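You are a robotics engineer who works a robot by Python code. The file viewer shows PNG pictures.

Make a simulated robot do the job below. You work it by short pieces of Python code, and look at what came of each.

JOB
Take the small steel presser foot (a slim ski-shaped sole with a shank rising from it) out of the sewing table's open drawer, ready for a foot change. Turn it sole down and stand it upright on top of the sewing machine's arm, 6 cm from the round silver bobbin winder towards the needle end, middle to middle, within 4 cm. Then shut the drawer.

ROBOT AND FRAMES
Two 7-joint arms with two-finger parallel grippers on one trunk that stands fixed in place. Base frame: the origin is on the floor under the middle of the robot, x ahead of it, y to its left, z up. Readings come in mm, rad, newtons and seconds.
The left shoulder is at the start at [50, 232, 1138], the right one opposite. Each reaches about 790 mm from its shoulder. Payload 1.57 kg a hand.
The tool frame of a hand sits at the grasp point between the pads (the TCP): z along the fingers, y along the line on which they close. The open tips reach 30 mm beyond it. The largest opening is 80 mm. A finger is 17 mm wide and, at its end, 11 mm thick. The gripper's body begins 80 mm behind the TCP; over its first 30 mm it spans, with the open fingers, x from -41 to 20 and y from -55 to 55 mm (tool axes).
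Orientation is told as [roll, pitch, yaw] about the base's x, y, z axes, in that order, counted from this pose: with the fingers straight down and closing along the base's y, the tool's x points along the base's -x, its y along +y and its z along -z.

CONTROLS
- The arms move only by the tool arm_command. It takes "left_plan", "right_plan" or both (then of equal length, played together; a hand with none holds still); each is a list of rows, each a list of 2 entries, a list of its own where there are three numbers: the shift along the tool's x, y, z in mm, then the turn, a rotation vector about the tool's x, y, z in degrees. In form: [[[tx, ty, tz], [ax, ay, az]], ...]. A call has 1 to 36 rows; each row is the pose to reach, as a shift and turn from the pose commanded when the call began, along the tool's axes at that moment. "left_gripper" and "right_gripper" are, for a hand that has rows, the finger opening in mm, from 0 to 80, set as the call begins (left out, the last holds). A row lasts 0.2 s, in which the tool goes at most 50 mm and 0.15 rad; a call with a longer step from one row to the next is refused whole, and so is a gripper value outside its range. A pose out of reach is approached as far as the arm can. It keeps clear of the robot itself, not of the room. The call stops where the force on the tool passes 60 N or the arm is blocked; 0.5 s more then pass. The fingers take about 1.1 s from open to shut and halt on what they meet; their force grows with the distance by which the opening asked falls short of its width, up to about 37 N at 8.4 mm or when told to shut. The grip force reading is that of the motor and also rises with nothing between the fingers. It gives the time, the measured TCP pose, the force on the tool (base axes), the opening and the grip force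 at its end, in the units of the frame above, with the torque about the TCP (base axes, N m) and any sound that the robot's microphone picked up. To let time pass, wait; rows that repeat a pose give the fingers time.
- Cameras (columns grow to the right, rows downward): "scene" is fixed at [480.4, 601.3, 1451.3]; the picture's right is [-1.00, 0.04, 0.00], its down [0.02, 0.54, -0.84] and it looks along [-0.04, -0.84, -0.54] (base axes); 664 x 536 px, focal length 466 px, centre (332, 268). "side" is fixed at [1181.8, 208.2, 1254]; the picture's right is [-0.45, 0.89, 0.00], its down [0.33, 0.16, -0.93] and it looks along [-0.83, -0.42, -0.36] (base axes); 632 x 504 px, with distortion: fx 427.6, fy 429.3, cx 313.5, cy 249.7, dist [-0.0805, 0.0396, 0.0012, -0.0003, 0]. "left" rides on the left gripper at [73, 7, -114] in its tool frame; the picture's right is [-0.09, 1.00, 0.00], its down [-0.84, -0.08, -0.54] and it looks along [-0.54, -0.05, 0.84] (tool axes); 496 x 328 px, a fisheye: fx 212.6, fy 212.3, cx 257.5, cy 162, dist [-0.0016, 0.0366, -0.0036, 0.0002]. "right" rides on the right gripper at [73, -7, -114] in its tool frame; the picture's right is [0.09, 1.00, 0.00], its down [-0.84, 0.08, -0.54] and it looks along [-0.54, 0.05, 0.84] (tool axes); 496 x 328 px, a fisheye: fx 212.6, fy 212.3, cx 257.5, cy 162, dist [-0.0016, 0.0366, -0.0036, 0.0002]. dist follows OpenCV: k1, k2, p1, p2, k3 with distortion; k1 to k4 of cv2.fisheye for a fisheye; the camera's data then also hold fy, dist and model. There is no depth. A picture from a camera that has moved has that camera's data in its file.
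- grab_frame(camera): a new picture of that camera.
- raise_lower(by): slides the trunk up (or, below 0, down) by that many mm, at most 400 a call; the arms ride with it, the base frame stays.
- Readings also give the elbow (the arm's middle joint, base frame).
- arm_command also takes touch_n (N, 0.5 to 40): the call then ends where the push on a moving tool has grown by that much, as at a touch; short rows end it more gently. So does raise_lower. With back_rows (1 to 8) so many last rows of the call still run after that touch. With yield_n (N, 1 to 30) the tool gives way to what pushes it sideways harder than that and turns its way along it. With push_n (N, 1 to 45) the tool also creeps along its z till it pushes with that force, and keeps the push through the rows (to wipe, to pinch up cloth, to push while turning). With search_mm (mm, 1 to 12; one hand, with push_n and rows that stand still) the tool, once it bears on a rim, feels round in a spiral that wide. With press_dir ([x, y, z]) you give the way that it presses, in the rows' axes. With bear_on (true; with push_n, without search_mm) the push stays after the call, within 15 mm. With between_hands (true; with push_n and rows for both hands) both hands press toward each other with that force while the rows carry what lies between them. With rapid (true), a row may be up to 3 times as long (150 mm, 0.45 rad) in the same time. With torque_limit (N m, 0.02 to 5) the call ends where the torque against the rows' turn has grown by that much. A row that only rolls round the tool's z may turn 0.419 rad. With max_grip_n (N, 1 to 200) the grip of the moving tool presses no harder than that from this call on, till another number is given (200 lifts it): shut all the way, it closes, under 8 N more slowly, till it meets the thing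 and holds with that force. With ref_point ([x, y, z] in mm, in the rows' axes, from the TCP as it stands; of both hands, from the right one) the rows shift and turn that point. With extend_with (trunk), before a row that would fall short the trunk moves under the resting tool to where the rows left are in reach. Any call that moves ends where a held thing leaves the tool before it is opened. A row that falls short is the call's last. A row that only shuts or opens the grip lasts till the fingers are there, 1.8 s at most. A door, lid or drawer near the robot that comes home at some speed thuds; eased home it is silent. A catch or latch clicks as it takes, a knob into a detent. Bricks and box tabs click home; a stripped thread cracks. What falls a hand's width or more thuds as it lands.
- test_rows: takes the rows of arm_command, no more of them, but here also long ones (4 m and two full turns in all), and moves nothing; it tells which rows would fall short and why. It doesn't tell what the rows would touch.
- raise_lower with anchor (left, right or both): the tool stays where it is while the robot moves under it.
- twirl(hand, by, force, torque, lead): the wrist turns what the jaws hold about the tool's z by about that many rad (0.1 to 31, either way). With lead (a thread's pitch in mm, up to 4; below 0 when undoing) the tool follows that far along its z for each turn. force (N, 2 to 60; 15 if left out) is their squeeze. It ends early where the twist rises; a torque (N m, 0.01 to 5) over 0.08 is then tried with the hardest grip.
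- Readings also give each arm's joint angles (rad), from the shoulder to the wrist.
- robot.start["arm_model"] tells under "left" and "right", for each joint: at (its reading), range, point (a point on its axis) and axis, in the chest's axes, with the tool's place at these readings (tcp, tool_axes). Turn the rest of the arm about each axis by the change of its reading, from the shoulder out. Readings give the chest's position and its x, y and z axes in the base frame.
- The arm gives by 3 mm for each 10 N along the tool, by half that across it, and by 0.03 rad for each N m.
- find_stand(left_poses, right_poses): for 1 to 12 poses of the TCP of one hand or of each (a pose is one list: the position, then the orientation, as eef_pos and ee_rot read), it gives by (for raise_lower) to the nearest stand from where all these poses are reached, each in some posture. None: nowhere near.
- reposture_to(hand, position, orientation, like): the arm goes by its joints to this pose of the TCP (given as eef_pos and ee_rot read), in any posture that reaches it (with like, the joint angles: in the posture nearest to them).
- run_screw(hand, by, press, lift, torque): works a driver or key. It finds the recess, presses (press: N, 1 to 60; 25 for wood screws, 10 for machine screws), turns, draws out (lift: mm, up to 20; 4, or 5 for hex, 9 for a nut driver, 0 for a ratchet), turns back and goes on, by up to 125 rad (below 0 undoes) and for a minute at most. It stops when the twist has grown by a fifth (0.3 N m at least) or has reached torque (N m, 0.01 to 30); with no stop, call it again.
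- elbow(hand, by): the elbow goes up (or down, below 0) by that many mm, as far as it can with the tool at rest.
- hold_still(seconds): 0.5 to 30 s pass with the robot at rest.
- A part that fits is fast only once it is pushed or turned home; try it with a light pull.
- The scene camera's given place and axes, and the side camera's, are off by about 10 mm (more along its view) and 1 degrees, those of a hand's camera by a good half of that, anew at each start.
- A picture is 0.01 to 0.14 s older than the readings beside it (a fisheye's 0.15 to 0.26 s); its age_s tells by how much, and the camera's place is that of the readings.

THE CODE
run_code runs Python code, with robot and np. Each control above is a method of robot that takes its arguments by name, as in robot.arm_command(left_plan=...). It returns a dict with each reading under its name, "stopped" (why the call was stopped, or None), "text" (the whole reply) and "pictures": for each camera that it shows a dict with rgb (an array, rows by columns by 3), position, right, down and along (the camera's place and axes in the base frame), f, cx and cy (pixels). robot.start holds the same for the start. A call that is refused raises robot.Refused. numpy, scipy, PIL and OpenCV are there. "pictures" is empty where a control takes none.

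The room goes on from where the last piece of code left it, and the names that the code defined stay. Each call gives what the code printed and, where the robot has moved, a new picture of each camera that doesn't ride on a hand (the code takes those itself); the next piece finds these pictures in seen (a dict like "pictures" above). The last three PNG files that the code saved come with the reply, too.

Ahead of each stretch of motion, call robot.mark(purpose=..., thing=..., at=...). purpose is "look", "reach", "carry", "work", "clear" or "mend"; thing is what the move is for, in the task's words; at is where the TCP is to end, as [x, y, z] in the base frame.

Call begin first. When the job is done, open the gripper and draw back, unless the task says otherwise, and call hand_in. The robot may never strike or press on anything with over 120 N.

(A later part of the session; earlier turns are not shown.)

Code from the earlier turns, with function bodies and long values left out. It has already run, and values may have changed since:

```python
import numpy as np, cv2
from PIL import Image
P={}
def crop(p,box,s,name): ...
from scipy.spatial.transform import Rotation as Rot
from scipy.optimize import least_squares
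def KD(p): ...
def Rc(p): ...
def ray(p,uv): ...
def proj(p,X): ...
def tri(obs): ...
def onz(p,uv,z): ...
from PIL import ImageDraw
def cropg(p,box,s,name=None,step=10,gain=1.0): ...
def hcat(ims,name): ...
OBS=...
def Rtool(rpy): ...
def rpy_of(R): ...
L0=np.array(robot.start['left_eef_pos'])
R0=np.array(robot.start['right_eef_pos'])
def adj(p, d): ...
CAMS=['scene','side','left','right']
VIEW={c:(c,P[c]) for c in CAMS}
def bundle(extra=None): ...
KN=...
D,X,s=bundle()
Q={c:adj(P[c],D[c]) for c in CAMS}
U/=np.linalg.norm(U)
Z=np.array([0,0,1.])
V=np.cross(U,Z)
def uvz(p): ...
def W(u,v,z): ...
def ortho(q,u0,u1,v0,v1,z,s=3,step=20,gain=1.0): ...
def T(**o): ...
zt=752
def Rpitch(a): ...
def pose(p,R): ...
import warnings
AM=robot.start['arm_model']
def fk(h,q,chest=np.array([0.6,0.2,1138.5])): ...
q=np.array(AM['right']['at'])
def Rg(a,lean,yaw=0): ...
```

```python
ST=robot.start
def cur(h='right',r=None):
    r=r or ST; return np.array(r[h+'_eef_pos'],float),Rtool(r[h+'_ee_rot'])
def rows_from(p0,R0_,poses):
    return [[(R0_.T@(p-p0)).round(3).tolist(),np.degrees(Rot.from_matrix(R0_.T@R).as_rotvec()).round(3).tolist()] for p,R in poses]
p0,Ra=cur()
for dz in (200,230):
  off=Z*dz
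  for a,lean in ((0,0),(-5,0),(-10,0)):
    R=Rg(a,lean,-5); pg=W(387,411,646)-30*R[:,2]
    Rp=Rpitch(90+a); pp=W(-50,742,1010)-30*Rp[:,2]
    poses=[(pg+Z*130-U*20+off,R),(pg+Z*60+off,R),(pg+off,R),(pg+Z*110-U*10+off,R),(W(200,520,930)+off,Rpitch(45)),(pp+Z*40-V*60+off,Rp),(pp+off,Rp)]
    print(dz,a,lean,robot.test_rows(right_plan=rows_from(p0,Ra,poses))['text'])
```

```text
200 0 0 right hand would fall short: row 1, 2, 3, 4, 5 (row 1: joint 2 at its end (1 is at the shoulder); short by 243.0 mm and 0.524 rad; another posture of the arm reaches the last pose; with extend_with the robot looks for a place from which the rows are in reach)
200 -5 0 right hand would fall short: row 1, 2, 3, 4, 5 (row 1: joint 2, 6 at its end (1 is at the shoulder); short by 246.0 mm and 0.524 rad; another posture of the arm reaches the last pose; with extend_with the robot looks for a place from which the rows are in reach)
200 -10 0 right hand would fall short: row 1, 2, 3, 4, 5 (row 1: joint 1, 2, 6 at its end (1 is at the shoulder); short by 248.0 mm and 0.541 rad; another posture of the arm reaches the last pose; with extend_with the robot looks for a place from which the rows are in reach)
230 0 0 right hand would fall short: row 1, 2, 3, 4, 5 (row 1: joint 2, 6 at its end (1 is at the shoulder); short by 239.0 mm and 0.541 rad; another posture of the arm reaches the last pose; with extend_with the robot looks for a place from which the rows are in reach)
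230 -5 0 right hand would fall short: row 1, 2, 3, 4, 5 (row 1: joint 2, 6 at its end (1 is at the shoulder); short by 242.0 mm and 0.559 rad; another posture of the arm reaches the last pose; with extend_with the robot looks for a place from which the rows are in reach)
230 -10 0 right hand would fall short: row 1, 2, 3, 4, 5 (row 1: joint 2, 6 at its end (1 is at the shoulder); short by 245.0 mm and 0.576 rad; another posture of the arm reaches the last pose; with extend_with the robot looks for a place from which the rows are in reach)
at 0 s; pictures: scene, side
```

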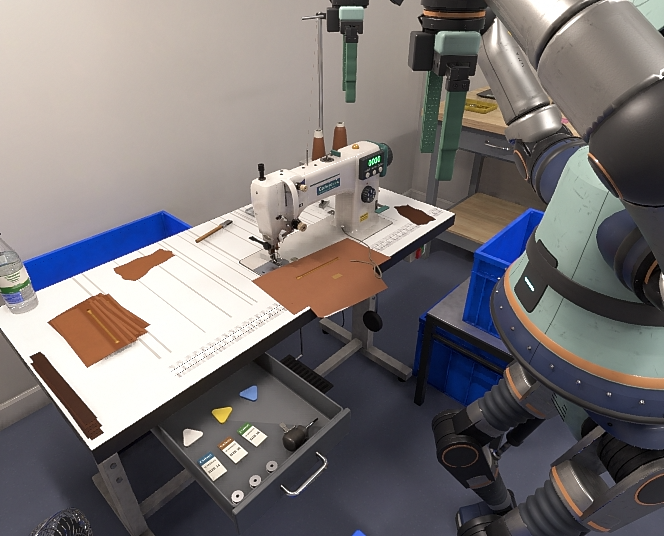

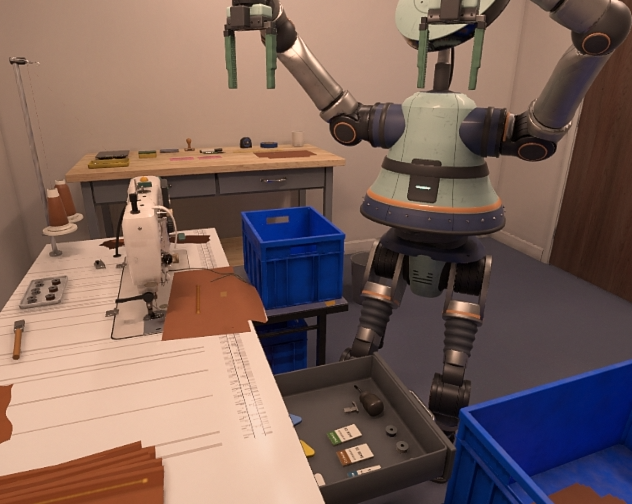

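```python
def ik(h,p,R,q0,chest,w=1e-2,marg=0.03,center=0.0):
    rg=np.array(AM[h]['range']);lo=rg[:,0]+marg;hi=rg[:,1]-marg;mid=rg.mean(1);half=(rg[:,1]-rg[:,0])/2
    def f(q):
        pp,RR,_=fk(h,q,chest)
        return np.r_[pp-p,200*Rot.from_matrix(R.T@RR).as_rotvec(),w*(q-q0),center*((q-mid)/half)**3]
    s=least_squares(f,np.clip(q0,lo+1e-4,hi-1e-4),bounds=(lo,hi),max_nfev=60)
    return s.x,np.linalg.norm(s.fun[:6])
ch=np.array([0.6,0.2,1138.5-210])
R=Rg(0,0,-5); pg=W(387,411,646)-30*R[:,2]
rng=np.random.default_rng(0);rg=np.array(AM['right']['range'])
import time;t0=time.time()
sols=[]
for i in range(40):
    q,e=ik('right',pg,R,rng.uniform(rg[:,0],rg[:,1]),ch)
    if e<1: sols.append(q)
for q in sorted(sols,key=lambda q:(np.sign(q[5]),q[2])): print(q.round(2),fk('right',q,ch)[2][3].round())
print(time.time()-t0)
Rp=Rpitch(90); pp=W(-50,742,1010)-30*Rp[:,2]
sols2=[]
for i in range(30):
    q,e=ik('right',pp,Rp,rng.uniform(rg[:,0],rg[:,1]),ch)
    if e<1: sols2.append(q)
print('place')
for q in sorted(sols2,key=lambda q:(np.sign(q[5]),q[2])): print(q.round(2),fk('right',q,ch)[2][3].round())
```

```text
[ 1.77 -0.19 -2.46  0.7   2.46 -1.21  1.49] [ 335. -164.  971.]
[ 1.6  -0.07 -1.89  0.7   1.84 -1.39  1.61] [ 343. -192.  931.]
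[ 1.57 -0.06 -1.81  0.7   1.75 -1.42  1.62] [ 343. -194.  925.]
[ 1.47 -0.05 -1.53  0.7   1.48 -1.52  1.62] [ 342. -197.  901.]
[ 1.43 -0.06 -1.42  0.7   1.36 -1.57  1.62] [ 341. -196.  892.]
[ 1.43 -0.06 -1.4   0.7   1.34 -1.57  1.61] [ 341. -195.  890.]
[ 1.38 -0.07 -1.28  0.7   1.22 -1.62  1.6 ] [ 339. -193.  880.]
[ 1.35 -0.08 -1.18  0.7   1.11 -1.65  1.59] [ 337. -190.  872.]
[ 1.32 -0.09 -1.09  0.7   1.03 -1.68  1.57] [ 335. -187.  865.]
[ 1.29 -0.11 -1.01  0.7   0.94 -1.71  1.55] [ 333. -183.  859.]
[ 1.17 -0.23 -0.53  0.7   0.41 -1.82  1.41] [ 319. -154.  833.]
[ 1.12 -0.36 -0.16  0.7  -0.   -1.85  1.27] [ 306. -125.  827.]
[ 1.12 -0.37 -0.14  0.7  -0.03 -1.85  1.26] [ 305. -123.  827.]
[ 1.6  -0.07 -1.89  0.7  -1.3   1.39 -1.53] [ 343. -192.  932.]
[ 1.5  -0.05 -1.6   0.7  -1.59  1.5  -1.52] [ 343. -197.  907.]
[ 1.39 -0.07 -1.3   0.7  -1.91  1.61 -1.54] [ 339. -193.  881.]
[ 1.39 -0.07 -1.29  0.7  -1.91  1.61 -1.54] [ 339. -193.  881.]
1.9536042213439941
place
[ 2.37  1.53 -2.08  2.1   0.22 -1.37  1.34] [  77. -526.  942.]
[ 2.28  1.54 -1.99  2.1   0.22 -1.37  1.33] [  77. -526.  941.]
[ 1.93  1.54 -1.64  2.1   0.21 -1.37  1.32] [  78. -526.  938.]
[ 1.74  1.54 -1.44  2.1   0.21 -1.38  1.31] [  79. -526.  936.]
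[ 1.6   1.54 -1.3   2.1   0.21 -1.38  1.31] [  79. -526.  935.]
[ 1.38  1.54 -1.08  2.1   0.2  -1.38  1.3 ] [  80. -526.  933.]
[-0.02  2.47 -0.26  2.1   0.41 -1.07  2.25] [  75. -418. 1156.]
[-0.01  2.44 -0.24  2.1   0.41 -1.09  2.21] [  73. -426. 1149.]
[ 0.49  1.17  0.04  2.1   0.06 -1.43  0.91] [ 122. -503.  837.]
[ 0.01  1.7   0.21  2.1   0.25 -1.35  1.45] [  70. -523.  971.]
[-0.01  1.69  0.24  2.1   0.25 -1.35  1.43] [  71. -524.  967.]
[ 0.7   0.44  0.36  2.1  -0.24 -1.36  0.13] [ 234. -363.  739.]
[ 0.82  0.18  0.49  2.1  -0.32 -1.28 -0.16] [ 273. -294.  745.]
[ 0.85  0.12  0.53  2.1  -0.34 -1.25 -0.22] [ 281. -278.  750.]
[ 1.   -0.09  0.69  2.1  -0.39 -1.16 -0.5 ] [ 307. -217.  783.]
[ 1.05 -0.15  0.73  2.1  -0.4  -1.13 -0.57] [ 312. -202.  795.]
[ 1.17 -0.26  0.86  2.1  -0.41 -1.06 -0.75] [ 321. -170.  829.]
[ 1.26 -0.33  0.95  2.1  -0.41 -1.02 -0.87] [ 325. -152.  853.]
[-0.79  1.61  1.07  2.1   0.22 -1.37  1.34] [  77. -526.  942.]
[ 0.01  2.37 -0.21  2.1  -2.74  1.11 -1.  ] [  68. -440. 1137.]
[0.83 0.17 0.5  2.1  2.82 1.27 2.97] [ 275. -291.  746.]
[ 1.06 -0.16  0.75  2.1   2.74  1.12  2.56] [ 313. -199.  798.]
[ 1.27 -0.34  0.97  2.1   2.73  1.01  2.26] [ 325. -150.  856.]
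at 0 s; pictures: none, as the robot has not moved
```

```python
R=Rg(0,0,-5); ph=W(377,411,646+30+85+210)
q,e=ik('right',ph,R,np.array([1.6,-0.05,-1.6,0.7,1.5,-1.55,1.62]),np.array([0.6,0.2,1138.5]));print(q.round(2),e)
robot.mark(purpose='reach',thing='presser foot',at=ph.round(1).tolist())
try:
    ST=robot.reposture_to(hand='right',position=ph.tolist(),orientation=rpy_of(R).tolist(),like=q.tolist());print(ST['text'])
except robot.Refused as ex: print('refused',ex)
```

```text
[ 1.64  0.01 -1.52  0.8   1.59 -1.65  1.67] 1.5732993224697293e-05
time: 5.7
left_eef_pos: [342.1, 63.3, 1264.9]
left_ee_rot: [-0.001, 0.0, 0.001]
left_force: [-0.2, -0.1, -0.5]
left_ft_torque: [0.01, 0.06, -0.01]
left_gripper_width: 80.1
left_gripper_force: 0.1
left_joint angles: [2.358, 0.3, -1.461, 1.353, -0.848, 2.011, -1.876]
left_elbow: [251.6, 299.3, 1342.3]
right_eef_pos: [556.8, -24.5, 971.0]
right_ee_rot: [0.0, -0.002, -0.876]
right_force: [-0.2, -0.2, -0.1]
right_ft_torque: [-0.02, 0.03, 0.0]
right_gripper_width: 79.7
right_gripper_force: 0.1
right_joint angles: [1.604, -0.002, -1.445, 0.789, 1.504, -1.684, 1.667]
right_elbow: [345.6, -214.4, 1147.2]
trunk travel left (down, up): [-306.0, 136.0]
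chest position: [0.6, 0.3, 1138.5]
chest axes: [[1.0, 0.0, 0.0], [0.0, 1.0, -0.0001], [0.0, 0.0001, 1.0]]
at 6 s; pictures: scene, side
```

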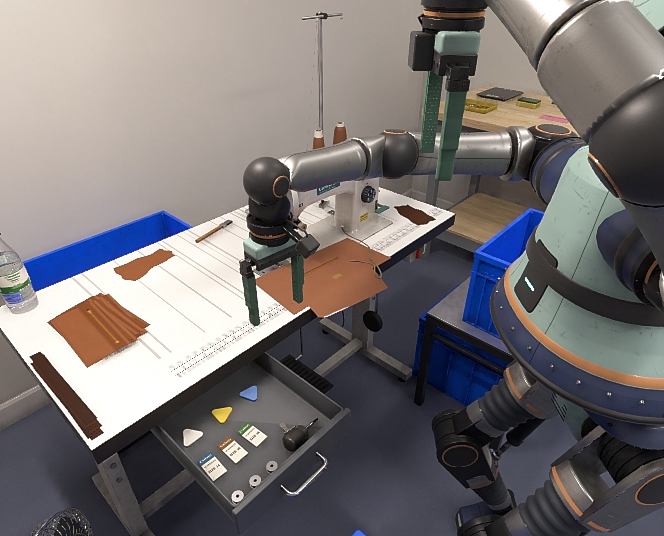

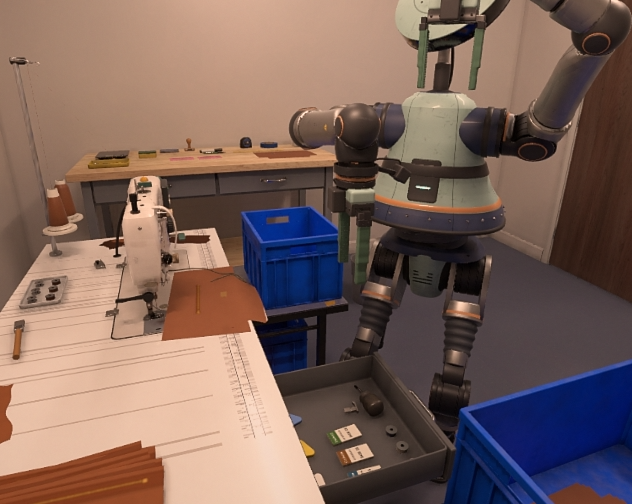

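```python
CMD=(ph.copy(),R.copy())
S1=dict(seen); ST1=ST
P['r1']=robot.grab_frame(camera='right')['pictures']['right']
p0,Ra=CMD; off=Z*210
pg=W(387,411,646)-30*R[:,2]; Rp=Rpitch(93); pp=W(-50,742,1010)-30*Rp[:,2]
poses=[(pg+Z*30+off,R),(pg+off,R),(pg+Z*110-U*10+off,R),(W(200,520,930)+off,Rpitch(45)),(pp+Z*40-V*60+off,Rp),(pp+off,Rp)]
print(robot.test_rows(right_plan=rows_from(p0,Ra,poses))['text'])
q1=adj(P['r1'],D['right'])
for k in X:
    print(k,proj(q1,X[k]).round(1))
cropg(P['r1'],(160,50,380,220),7,'a.png',gain=1.2)
hcat([cropg(S1['scene'],(235,260,315,335),10),cropg(S1['side'],(325,220,385,295),10)],'b.png')
pm,Rm=cur()
for sy in (-1,1):
    for c in('scene','side'): print(sy,c,proj(Q[c],[pm+Rm@[sx*8.5,sy*yy,30] for sx in(-1,1) for yy in (40,51)]).round(1).tolist())
```

```text
every row is in reach
bob1 [[302.4  50.1]]
bob2 [[321.3  51.5]]
bob3 [[339.5  53.8]]
g1 [[282.7  76.1]]
g2 [[296.9  75.6]]
g3 [[283.7 102.1]]
g4 [[297.5 101.3]]
b1 [[306.4  76.5]]
b2 [[319.8  77. ]]
b3 [[305.  102.5]]
b4 [[318.  102.4]]
u1 [[329.   77.7]]
u2 [[341.4  79.2]]
sdtip [[235.   55.5]]
panR [[214.1  26.8]]
panL [[368.5  35.6]]
hR [[268.6  23.8]]
hL [[315.9  26.4]]
cblue [[260.2 124.8]]
cyel [[292.3 125.5]]
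cwh [[323.9 126.3]]
winder [[ 56.5 285.5]]
h1 [[ 68.9 289.5]]
h2 [[ 81.6 294.9]]
h3 [[104.1 307.1]]
h4 [[105.6 305.9]]
amber [[ 29.1 276.4]]
knob [[123.6 330.2]]
lc [[ 82.9 203.8]]
tape [[110.4 174.6]]
f_top [[263.7  78. ]]
f_heel [[270.1  66.9]]
f_toe [[256.2  65.9]]
-1 scene [[292.0, 300.1], [296.9, 297.6], [298.1, 304.5], [303.0, 301.9]]
-1 side [[340.2, 262.7], [338.4, 260.4], [349.3, 261.9], [347.3, 259.6]]
1 scene [[254.2, 319.7], [248.7, 322.6], [260.1, 324.7], [254.5, 327.6]]
1 side [[354.9, 282.0], [357.1, 285.0], [364.8, 280.9], [367.2, 283.9]]
at 6 s; pictures: scene, side, a.png, b.png
```

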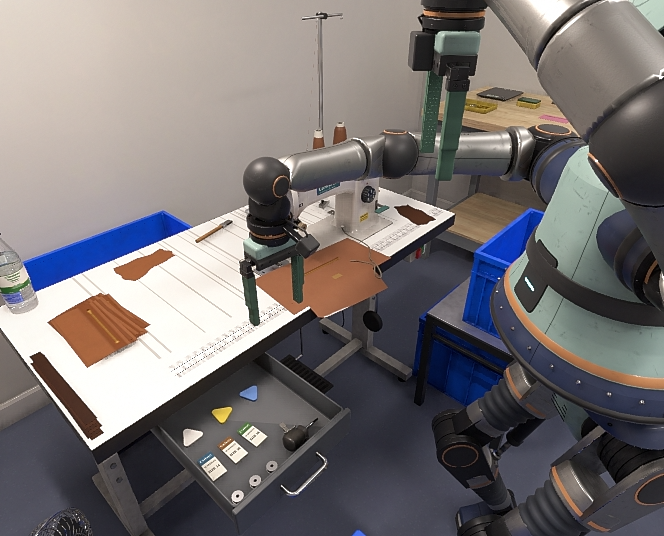

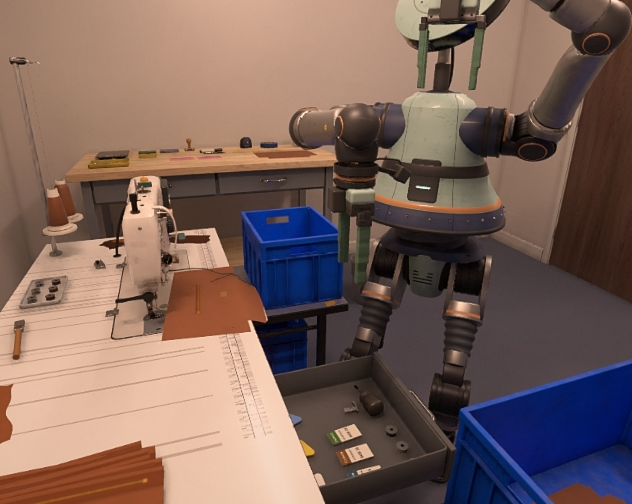

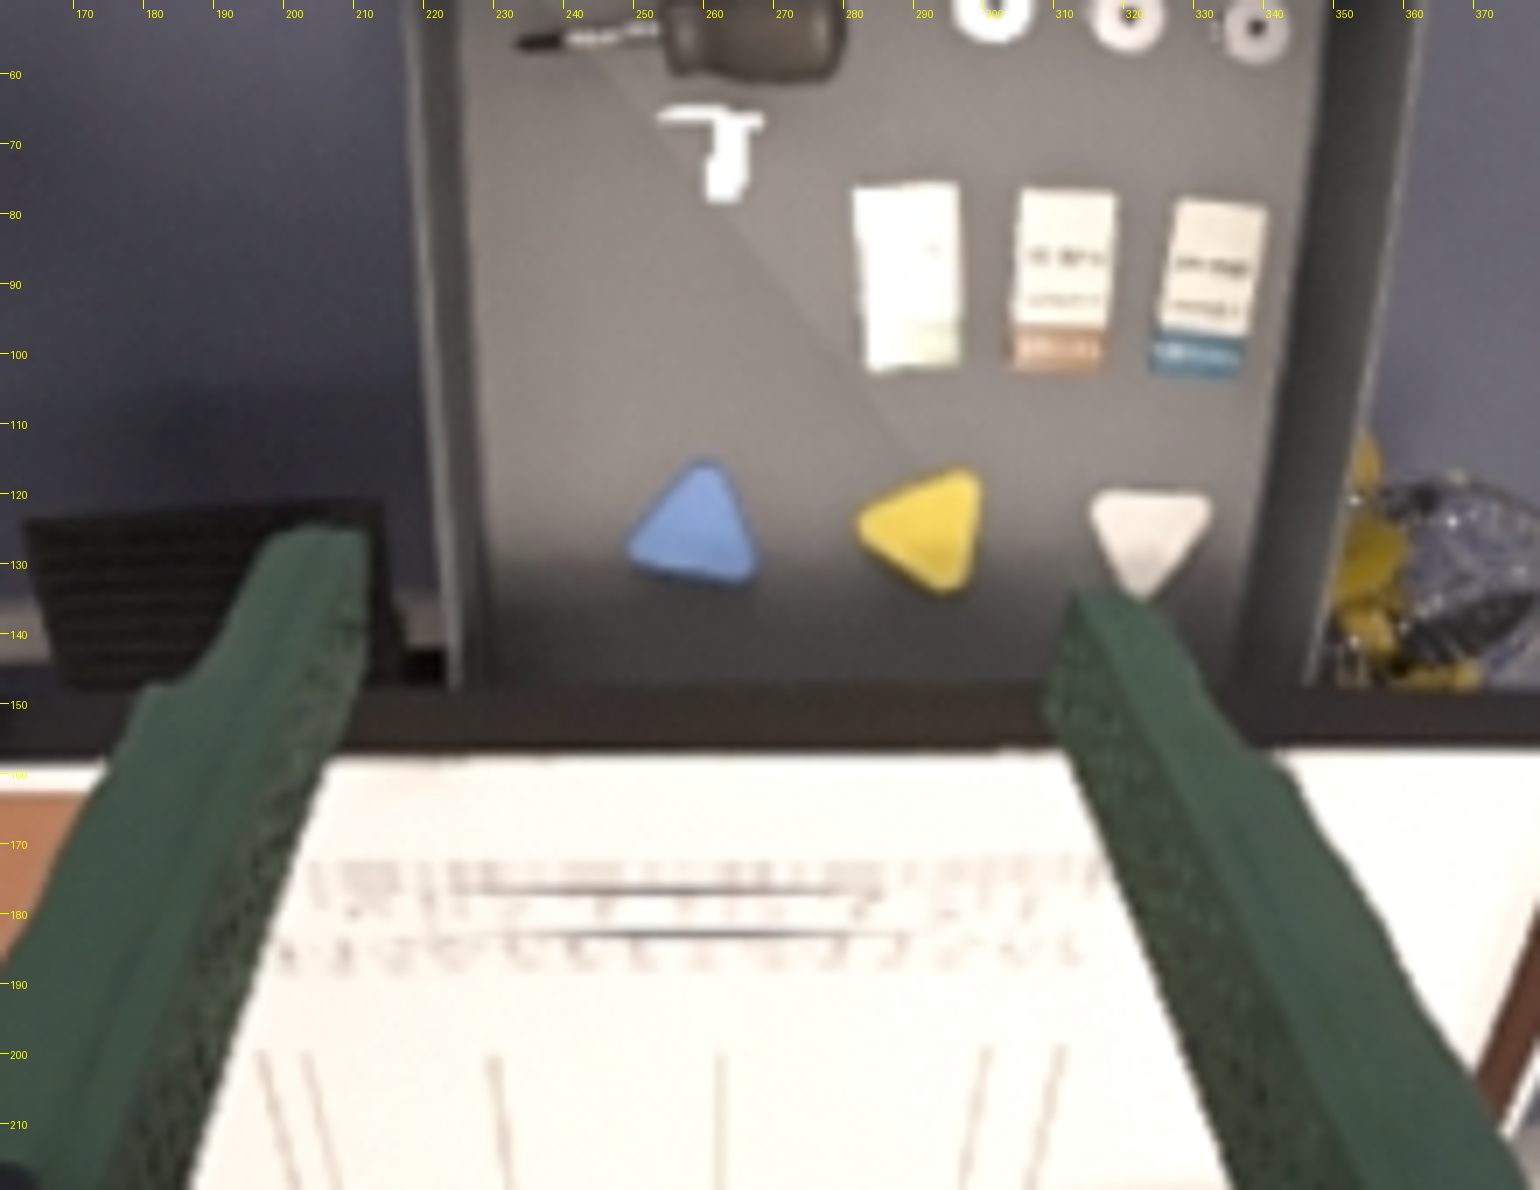

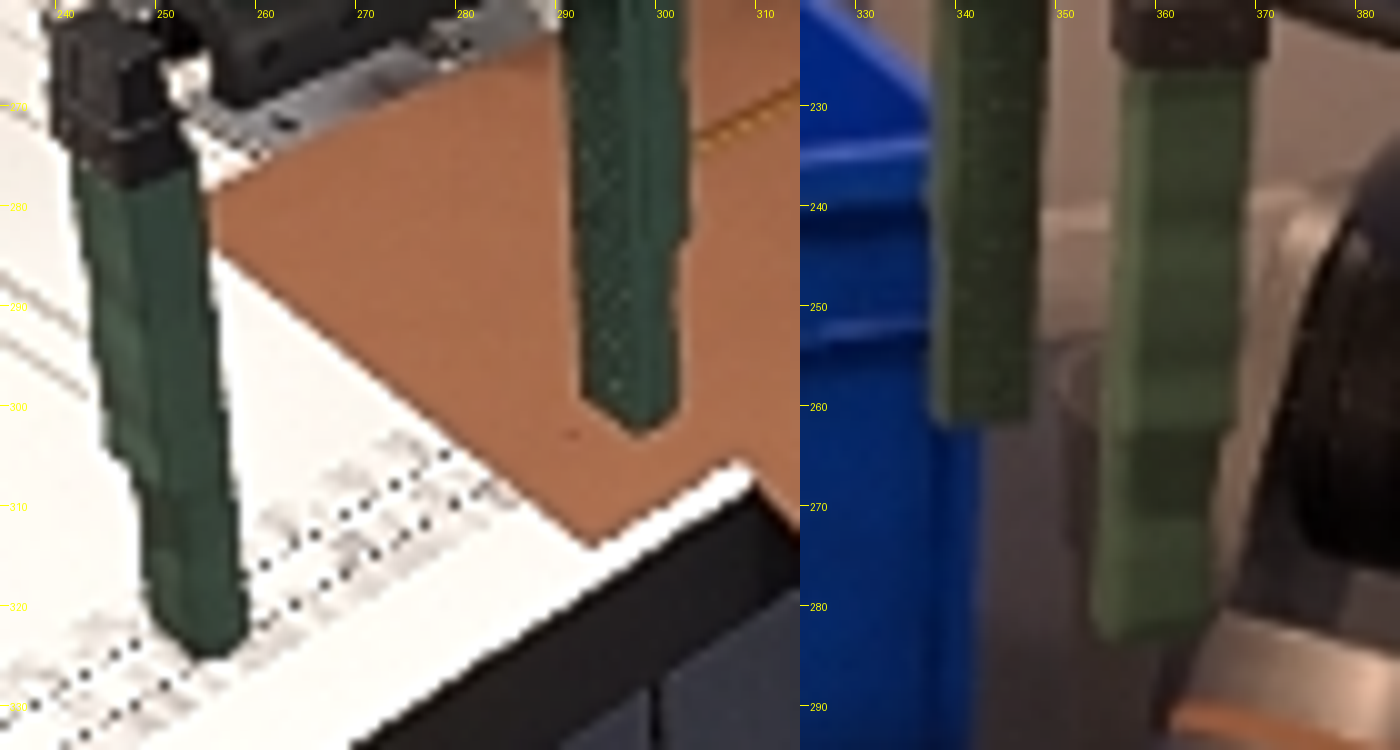

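```python
robot.mark(purpose='reach',thing='presser foot',at=(ph-Z*210).round(1).tolist())
ST=robot.raise_lower(by=-210);print(ST['text'])
CMD=(ph-Z*210,R.copy()); ST2=ST
P['r2']=robot.grab_frame(camera='right')['pictures']['right']
P['l2']=robot.grab_frame(camera='left')['pictures']['left']
cropg(P['r2'],(180,30,400,200),7,'a.png',gain=1.1)
cropg(P['r2'],(240,75,295,130),18,'b.png',step=5)
```

```text
time: 8.8
left_eef_pos: [342.3, 64.3, 1056.9]
left_ee_rot: [-0.001, 0.0, 0.001]
left_force: [-0.2, 0.2, 0.0]
left_ft_torque: [-0.01, -0.04, -0.01]
left_gripper_width: 80.1
left_gripper_force: 0.1
left_joint angles: [2.354, 0.3, -1.457, 1.354, -0.852, 2.011, -1.874]
left_elbow: [250.3, 298.6, 1134.1]
right_eef_pos: [557.2, -23.8, 761.7]
right_ee_rot: [0.001, 0.001, -0.873]
right_force: [-1.5, -0.3, -0.7]
right_ft_torque: [-0.01, 0.01, 0.01]
right_gripper_width: 79.7
right_gripper_force: 0.2
right_joint angles: [1.609, 0.0, -1.459, 0.796, 1.52, -1.677, 1.669]
right_elbow: [343.9, -209.6, 941.2]
trunk travel left (down, up): [-96.0, 346.0]
chest position: [-0.7, -0.3, 929.1]
chest axes: [[1.0, 0.0, -0.0001], [0.0, 1.0, 0.0], [0.0001, 0.0, 1.0]]
at 9 s; pictures: scene, side, a.png, b.png
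```

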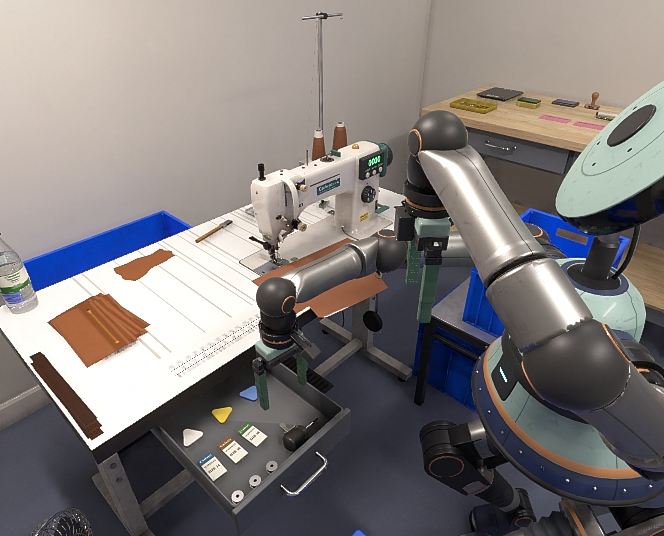

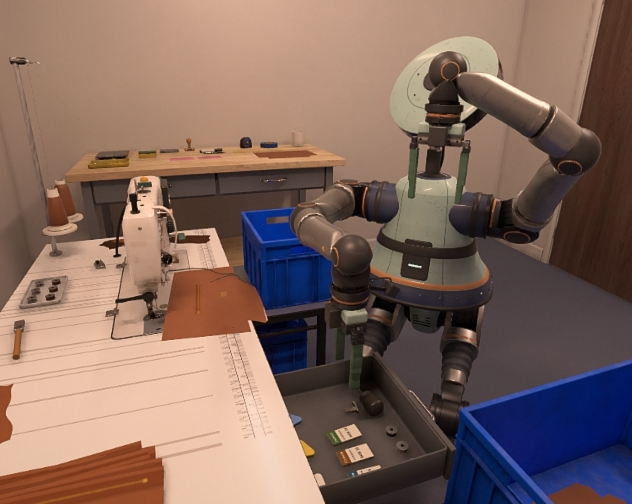

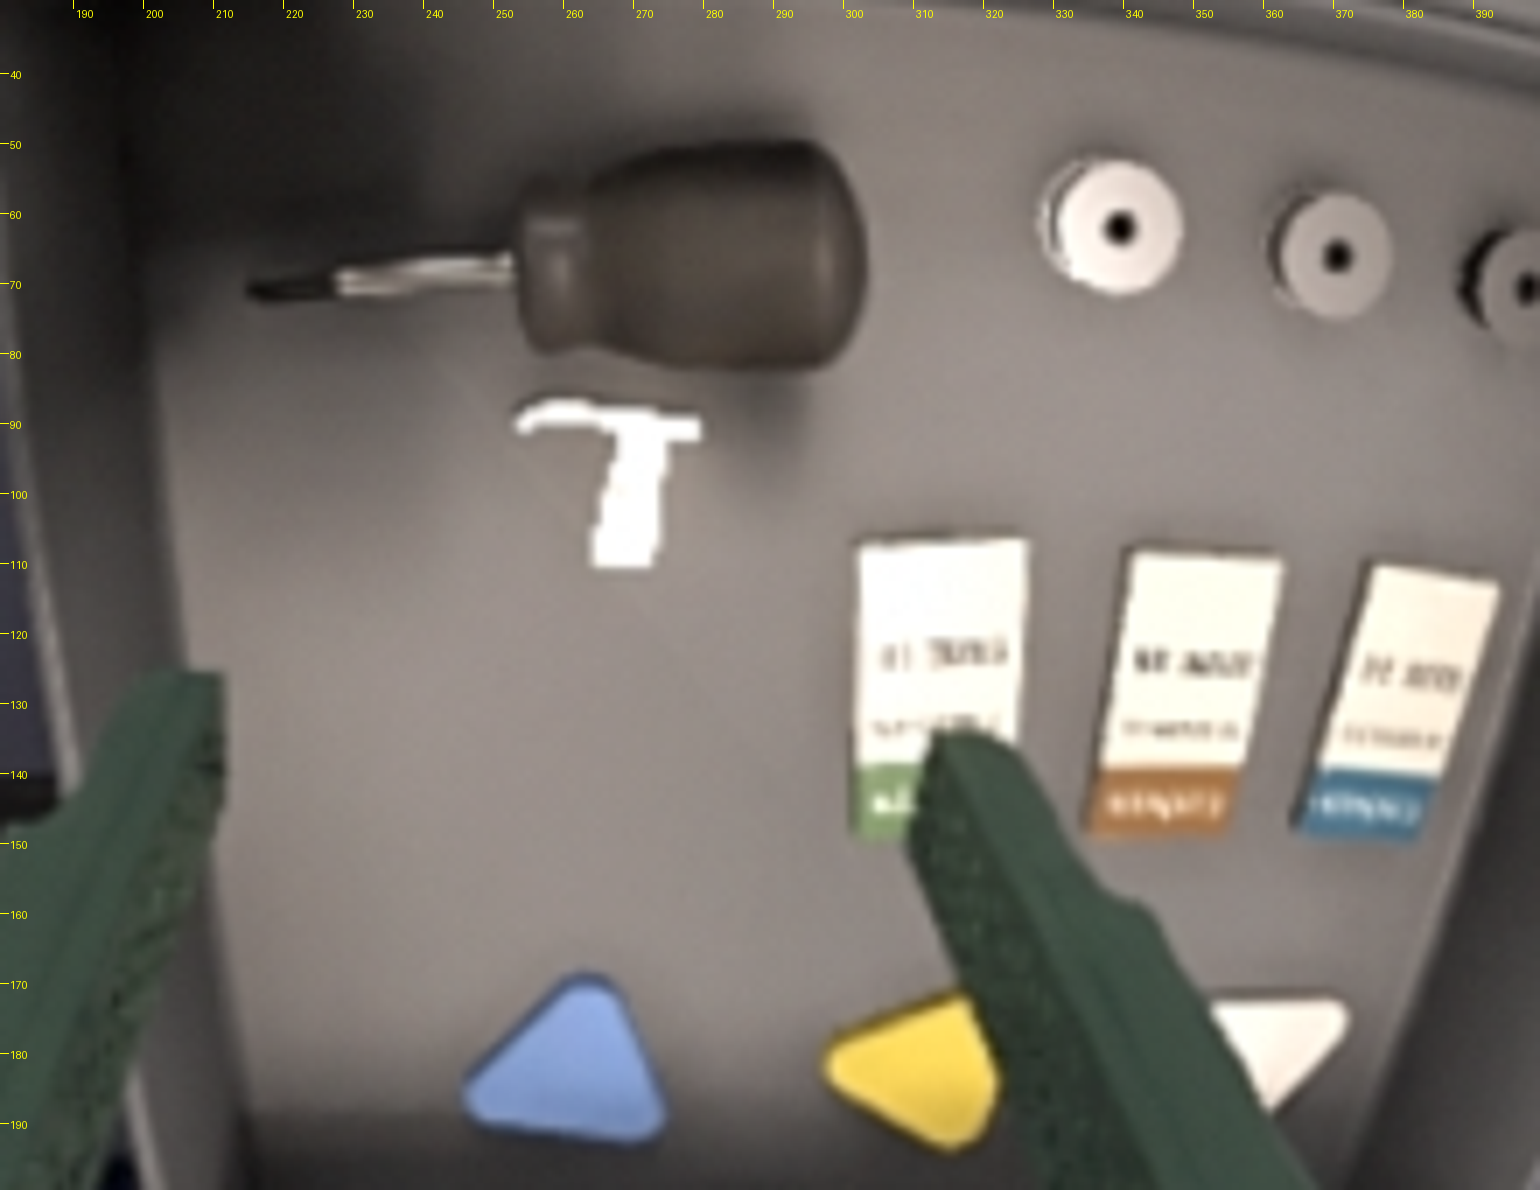

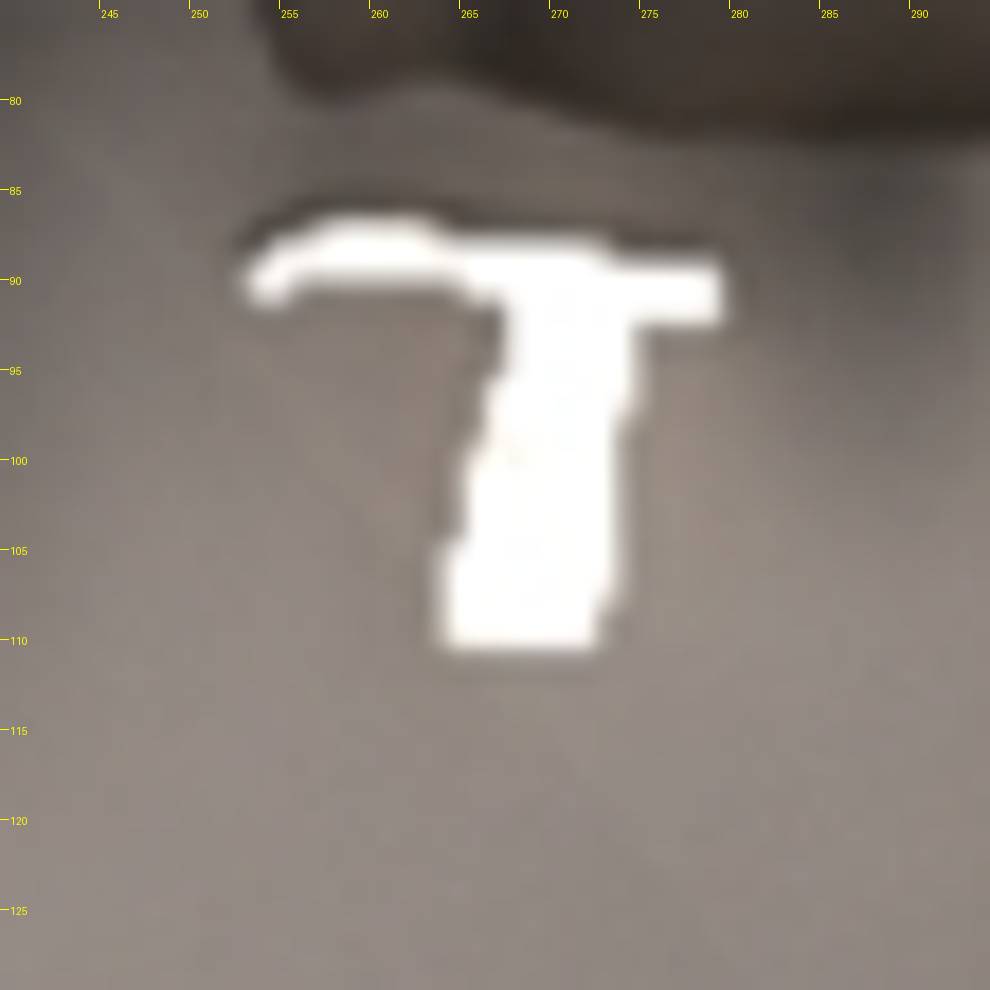

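```python
def addv(n,cam,o):
    VIEW[n]=(cam,P[n])
    for k,uv in o.items(): OBS.setdefault(k,{})[n]=uv
addv('r2','right',dict(bob1=(339.5,62.1),bob2=(370.5,66.2),bob3=(397.6,70.5),g1=(302.1,107.5),g2=(326.5,106.5),b1=(341.2,107.9),b2=(362.8,109.5),u1=(375.8,110.1),u2=(393.9,112.6),g3=(301.4,149.1),b3=(334.9,149.2),b4=(354.9,149.2),sdtip=(214.6,71.1),cblue=(261.4,182.4),f_top=(268.3,110),f_heel=(279,90.8),f_toe=(253.8,90.3)))
addv('r1','right',dict(bob3=(339.1,53.4),g1=(281.2,76.2),g2=(296.5,75.5),b1=(305.4,76.4),b2=(319.1,76.9),u1=(327.5,77.9),u2=(340.5,78.9),g3=(283.2,102.6),b3=(303.9,102.5),b4=(317.2,102.6),sdtip=(233.2,55.6),cblue=(259.1,125.6),cyel=(292.2,124.9),cwh=(323.5,125.6)))
pm,Rm=cur('right',ST1)
KN+=[('scene',pm+Rm@[8,-40,30],(298.3,303.5)),('scene',pm+Rm@[-8,-40,30],(292.3,299.3)),('scene',pm+Rm@[8,40,30],(259.6,323.3))]
D,X,s=bundle()
for c in CAMS: print(c,D[c][:3].round(1),np.degrees(D[c][3:]).round(2))
Q={n:adj(p,D[c]) for n,(c,p) in VIEW.items()}
for c,Xk,uv in KN: print(c,(proj(Q[c],Xk)[0]-uv).round(1),end=' ')
print()
for k in X: print(k,uvz(X[k]),[(proj(Q[c],X[k])[0]-uv).round(1).tolist() for c,uv in OBS[k].items()])
zf=X['f_top'][2]
Q['l2']=adj(P['l2'],D['left'])
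hcat([ortho(Q[c],360,410,380,430,zf,s=9,gain=1.2,step=5) for c in('r2','scene','side','l2')],'a.png')
```

```text
scene [-11.8   7.4   0.5] [-0.7   0.22 -0.24]
side [-8.1 13.1  3.6] [-0.15  1.34 -0.08]
left [ 0.1 -1.7  0.5] [-0.21 -0.33  0.06]
right [-6.3  2.7 -6. ] [-0.01  0.06  0.89]
scene [-0.   0.4] scene [0.4 0.6] scene [-0.4 -0.8] scene [-0.1 -0.9] side [-0.3 -1.2] side [-0.2 -0.9] side [ 0. -0.] side [-0.5 -0.1] left [ 0.6 -0.5] left [1.2 0. ] left [-1.  -0.5] left [-0.7  1. ] right [ 0.5 -1.3] right [0.3 0.1] right [ 0.1 -1.1] right [0. 0.] scene [-1.  -0.5] scene [-0.7 -0.4] scene [-0.  -0.4] 
bob1 [462.1 355.3 649. ] [[0.1, 0.2], [-0.1, 0.0], [0.3, 0.3], [0.5, 0.3], [-0.3, 0.1]]
bob2 [502.2 355.6 648.9] [[0.1, 0.0], [0.0, -0.0], [0.2, 0.3], [1.0, 1.3], [-0.4, 0.0]]
bob3 [542.5 355.8 648.9] [[0.1, 0.0], [0.3, 0.1], [1.0, 1.4], [-0.3, 0.3], [-0.3, -0.4]]
g1 [423.1 412.8 645.3] [[-0.2, 0.2], [-0.1, -0.0], [-0.2, -0.0], [-0.3, -0.0], [-0.3, 0.1], [0.5, -0.4]]
g2 [453.4 410.6 645.4] [[-0.1, 0.0], [0.2, 0.5], [-0.0, -0.2], [0.2, 0.5], [-0.2, 0.2], [-0.4, -0.3]]
g3 [427.5 470.5 645.2] [[-0.1, -0.2], [0.5, 0.1], [0.0, 0.7], [-0.3, -0.9]]
g4 [457.9 468.2 645.2] [[-0.2, 0.3], [-0.1, -0.3]]
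b1 [473.3 411.7 645.3] [[0.0, 0.1], [0.1, -0.1], [0.0, 0.0], [-0.2, -0.1], [0.1, 0.3], [-0.1, -0.4]]
b2 [503.5 411.4 645.3] [[-0.3, -0.2], [0.1, 0.3], [-0.1, 0.0], [0.2, 0.2], [-0.2, -0.2], [-0.2, -0.2]]
b3 [474.5 470.3 645.2] [[0.3, -0.6], [0.3, 0.2], [0.1, 0.4], [0.1, -0.5]]
b4 [504.8 469.5 645.3] [[-0.2, -0.3], [-0.1, 0.0], [0.1, -0.0], [-0.1, -0.5]]
u1 [523.6 411.3 645.2] [[0.1, -0.1], [-0.3, -0.1], [0.4, -0.1], [-0.3, 0.3], [0.0, 0.1], [0.2, -0.7]]
u2 [553.5 412.3 645.3] [[-0.1, 0.0], [0.2, 0.3], [-0.0, 0.2], [-0.2, -0.0], [-0.1, -0.2]]
sdtip [324.8 367.9 648.7] [[0.0, -0.2], [0.1, -0.3], [-0.2, -0.4], [-0.7, -1.1], [0.4, 0.1], [0.3, -0.3]]
panR [296.2 309.8 698.9] [[-0.4, 0.6], [-0.2, -0.2], [-0.1, -0.5], [-0.2, -0.1]]
panL [578.2 311.  698.8] [[0.1, -0.0], [-0.0, -0.1], [-0.2, 0.1], [0.6, 0.6]]
hR [392.1 305.4 664.7] [[0.0, -0.2], [0.3, -0.0]]
hL [482.6 305.4 664.8] [[-0.0, 0.1], [-0.2, -0.0]]
cblue [375.4 524.7 645.1] [[0.1, 0.3], [-0.3, -0.3], [-0.3, -0.0], [0.1, 0.8], [0.1, -1.2]]
cyel [451.  526.3 644.7] [[0.0, 0.1], [0.1, 0.3], [-0.2, -0.0]]
cwh [526.8 526.8 644.9] [[0.1, 0.1], [0.0, 0.3], [-0.1, -0.0]]
winder [-116.6  751.8  989.5] [[0.2, -0.2], [-0.2, 0.0], [0.2, -0.1], [0.0, 0.1]]
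h1 [-67.5 748.6 988.7] [[-0.1, 0.1], [0.2, 0.0], [-0.1, 0.0], [-0.0, 0.1]]
h2 [-32.6 759.1 988.7] [[-0.0, -0.1], [0.1, 0.2], [-0.1, 0.2], [-0.1, -0.1]]
h3 [ 36.9 765.4 998.4] [[0.1, 0.0], [-0.1, 0.0], [0.2, -0.1]]
h4 [ 52.  749.4 998.4] [[0.1, -0.1], [0.3, 0.2], [-0.1, 0.3], [-0.2, 0.1]]
amber [-235.9  752.3  995.4] [[0.0, 0.5], [0.1, -0.1], [-0.2, 0.0], [0.0, 0.2]]
knob [ 106.2  760.1 1036.1] [[-0.2, 0.2], [0.1, -0.0], [-0.4, 0.1]]
lc [-149.3  699.9  750.4] [[0.2, 0.1], [0.0, 0.3], [-0.2, 0.0]]
tape [ 19.6 589.7 749.7] [[-0.2, -0.1], [0.1, -0.1], [-0.0, -0.2]]
f_top [383.4 416.8 645.2] [[0.2, 0.0], [0.1, 0.1], [0.0, -0.3], [0.3, -0.3], [0.0, 0.4]]
f_heel [395.4 392.8 646.4] [[0.6, 0.4], [-0.2, -0.2], [0.2, 0.2]]
f_toe [367.  391.7 646. ] [[0.3, -0.6], [-0.3, 0.2], [0.3, -0.3]]
at 9 s; pictures: a.png
```

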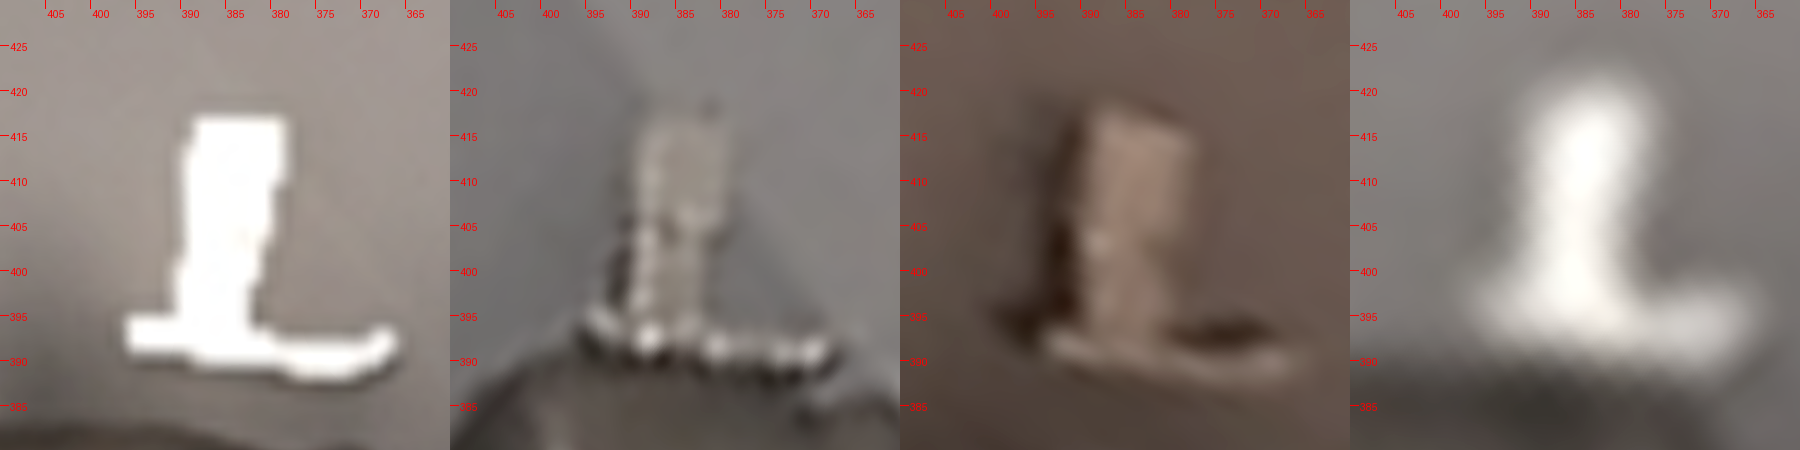

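```python
from scipy.spatial.transform import Slerp
def ease(n): 
    t=np.arange(1,n+1)/n; return 0.5*t+0.5*(3*t*t-2*t**3)
def line(a,b,n):
    sl=Slerp([0,1],Rot.from_matrix([a[1],b[1]]))
    return [(a[0]+(b[0]-a[0])*t,sl(min(t,1)).as_matrix()) for t in ease(n)]
def brief(r,h='right'):
    p,R=cur(h,r)
    print('t',r['time'],'stopped',r['stopped'],'| tcp',uvz(p),'tip',uvz(p+30*R[:,2]),'rot',r[h+'_ee_rot'],'F',r[h+'_force'],'T',r[h+'_ft_torque'],'w',r[h+'_gripper_width'],'gf',r[h+'_gripper_force'],'q',r[h+'_joint angles'],'chest',r['chest position'])
    for l in r['text'].splitlines():
        if not l.startswith(('left_','right_','time','trunk','chest')): print('  >',l)
def go(poses,grip=None,**kw):
    global ST,CMD
    a=dict(right_plan=rows_from(*CMD,poses),**kw)
    if grip is not None: a['right_gripper']=grip
    ST=robot.arm_command(**a); brief(ST)
    CMD=poses[-1] if not ST['stopped'] else cur()
    p,R=cur();print('err',(p-CMD[0]).round(1),np.degrees(Rot.from_matrix(R@CMD[1].T).as_rotvec()).round(2))
    return ST
def snap(n,cam='right'):
    P[n]=robot.grab_frame(camera=cam)['pictures'][cam]; Q[n]=adj(P[n],D[cam]); return P[n]
RG=Rg(0,0,-7.3); p1=W(384.5,409.5,660+30)
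robot.mark(purpose='reach',thing='presser foot',at=p1.round(1).tolist())
go(line(CMD,(p1,RG),5),grip=26)
snap('r3')
cropg(P['r3'],(220,85,305,165),12,'a.png',step=5)
hcat([ortho(Q[c],360,410,380,430,zf,s=9,gain=1.2,step=5) for c in('r2','r3')],'b.png')
```

```text
t 10.2 stopped None | tcp [384.6 409.3 692.4] tip [384.5 409.2 662.4] rot [-0.004, 0.003, -0.916] F [-0.6, 1.2, 0.2] T [-0.03, 0.01, 0.02] w 25.4 gf 0.0 q [1.489, -0.045, -1.484, 0.717, 1.45, -1.573, 1.674] chest [-0.8, -0.3, 929.1]
  > right joints allow a turn about the tool's z of: [1.222, -4.538]
err [-0.   0.2  2.4] [-0.    0.29 -0.16]
at 10 s; pictures: scene, side, a.png, b.png
```

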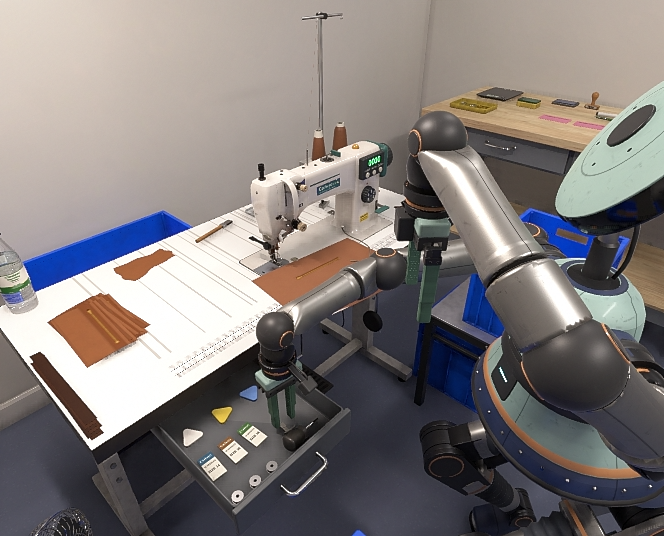

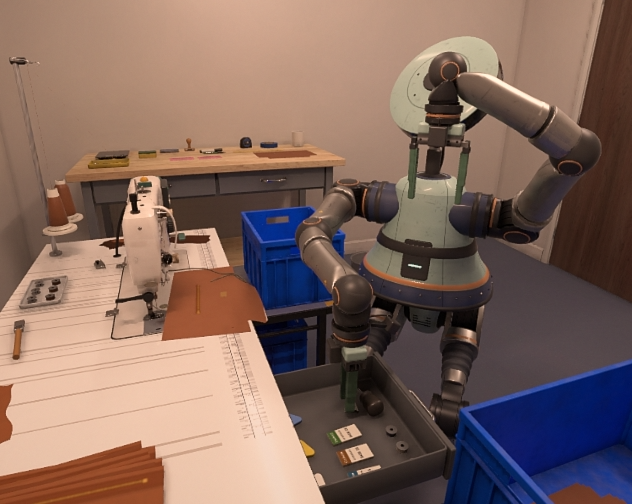

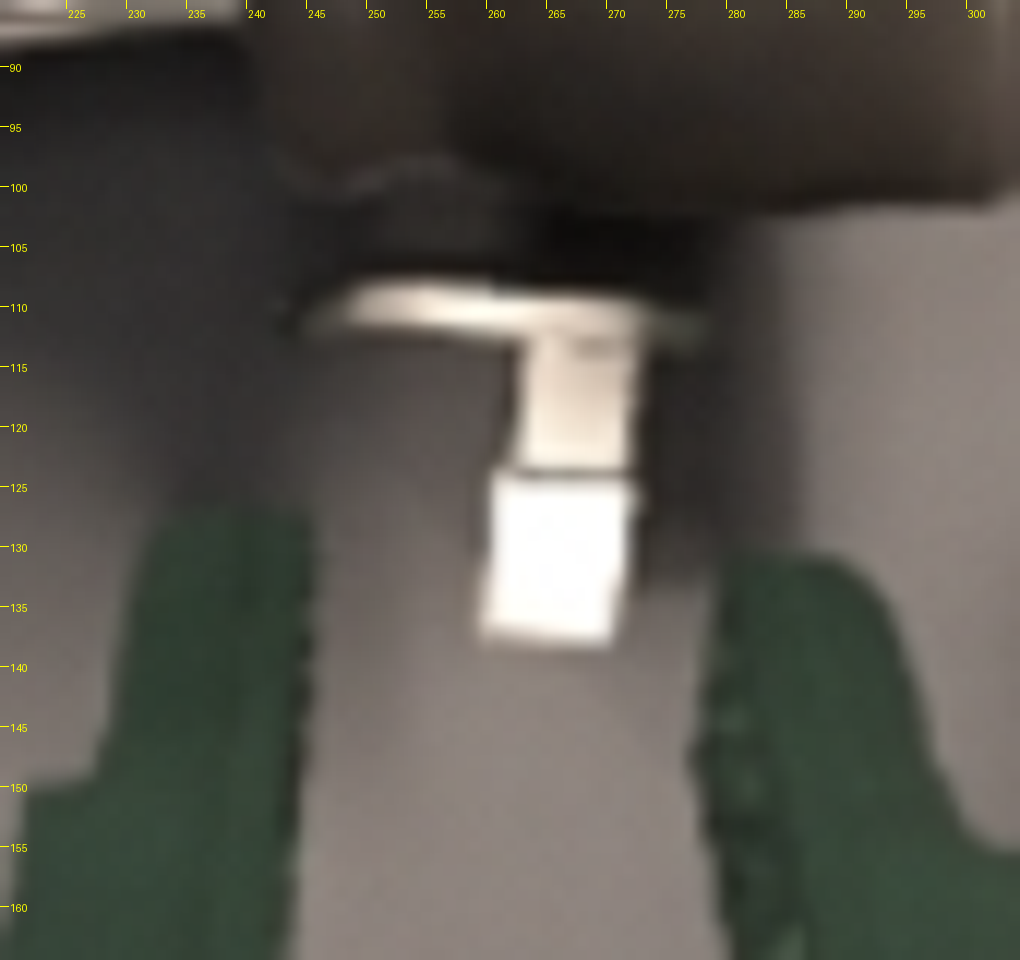

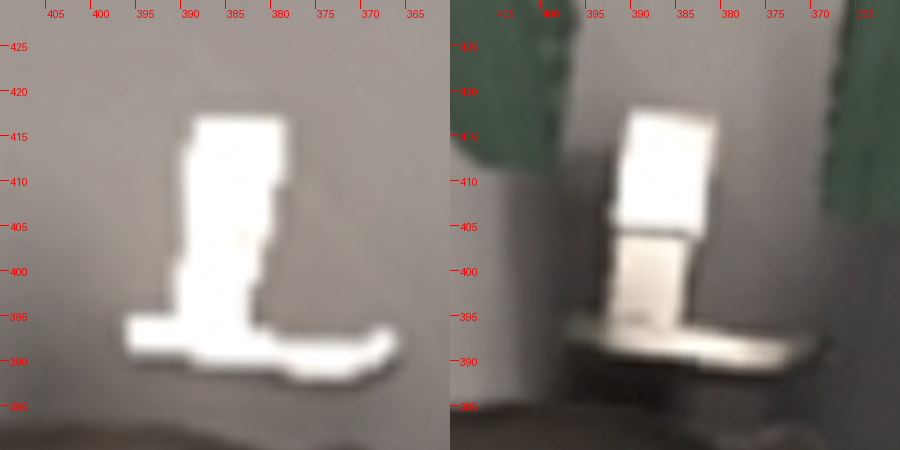

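```python
snap('r3b')
print(np.abs(P['r3b']['rgb'].astype(int)-P['r3']['rgb'])[100:145,240:285].max(), P['r3b']['position'],P['r3']['position'])
g=P['r3b']['rgb'][124:142,255:277].min(2)>200; yy,xx=np.nonzero(g); c=onz(Q['r3b'],(xx.mean()+255,yy.mean()+124),zf); print(uvz(c))
ug=float(c@U)
assert abs(ug-386.5)<2.5
zs=[656,652,648.5,646,644.5,643,641.5,640,638.5,637,635.5,634,632.5]
poses=[(W(384.5+(ug-384.5)*min(1,(i+1)/2),409.7,z+30),RG) for i,z in enumerate(zs)]
robot.mark(purpose='reach',thing='presser foot',at=W(ug,409.7,669).round(1).tolist())
go(poses,touch_n=3)
snap('r4')
cropg(P['r4'],(220,95,305,175),12,'a.png',step=5,gain=1.4)
```

```text
5 [511.6  36.9 806.8] [511.6  36.9 806.8]
[386.2 410.5 645.2]
t 12.0 stopped stopped in row 7 (right hand): the force on the tool changed by as much as was asked; the commanded pose now lies on the row's line, as far along as the tool got | tcp [386.1 409.1 676.2] tip [386.  409.  646.2] rot [-0.004, 0.003, -0.916] F [-0.2, -0.4, 0.4] T [-0.02, 0.02, 0.01] w 25.4 gf 0.1 q [1.459, -0.058, -1.489, 0.691, 1.433, -1.545, 1.66] chest [-0.8, -0.3, 929.0]
  > right joints allow a turn about the tool's z of: [1.222, -4.538]
  > stopped in row 7 (right hand): the force on the tool changed by as much as was asked; the commanded pose now lies on the row's line, as far along as the tool got
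err [0. 0. 0.] [0. 0. 0.]
at 12 s; pictures: scene, side, a.png
```

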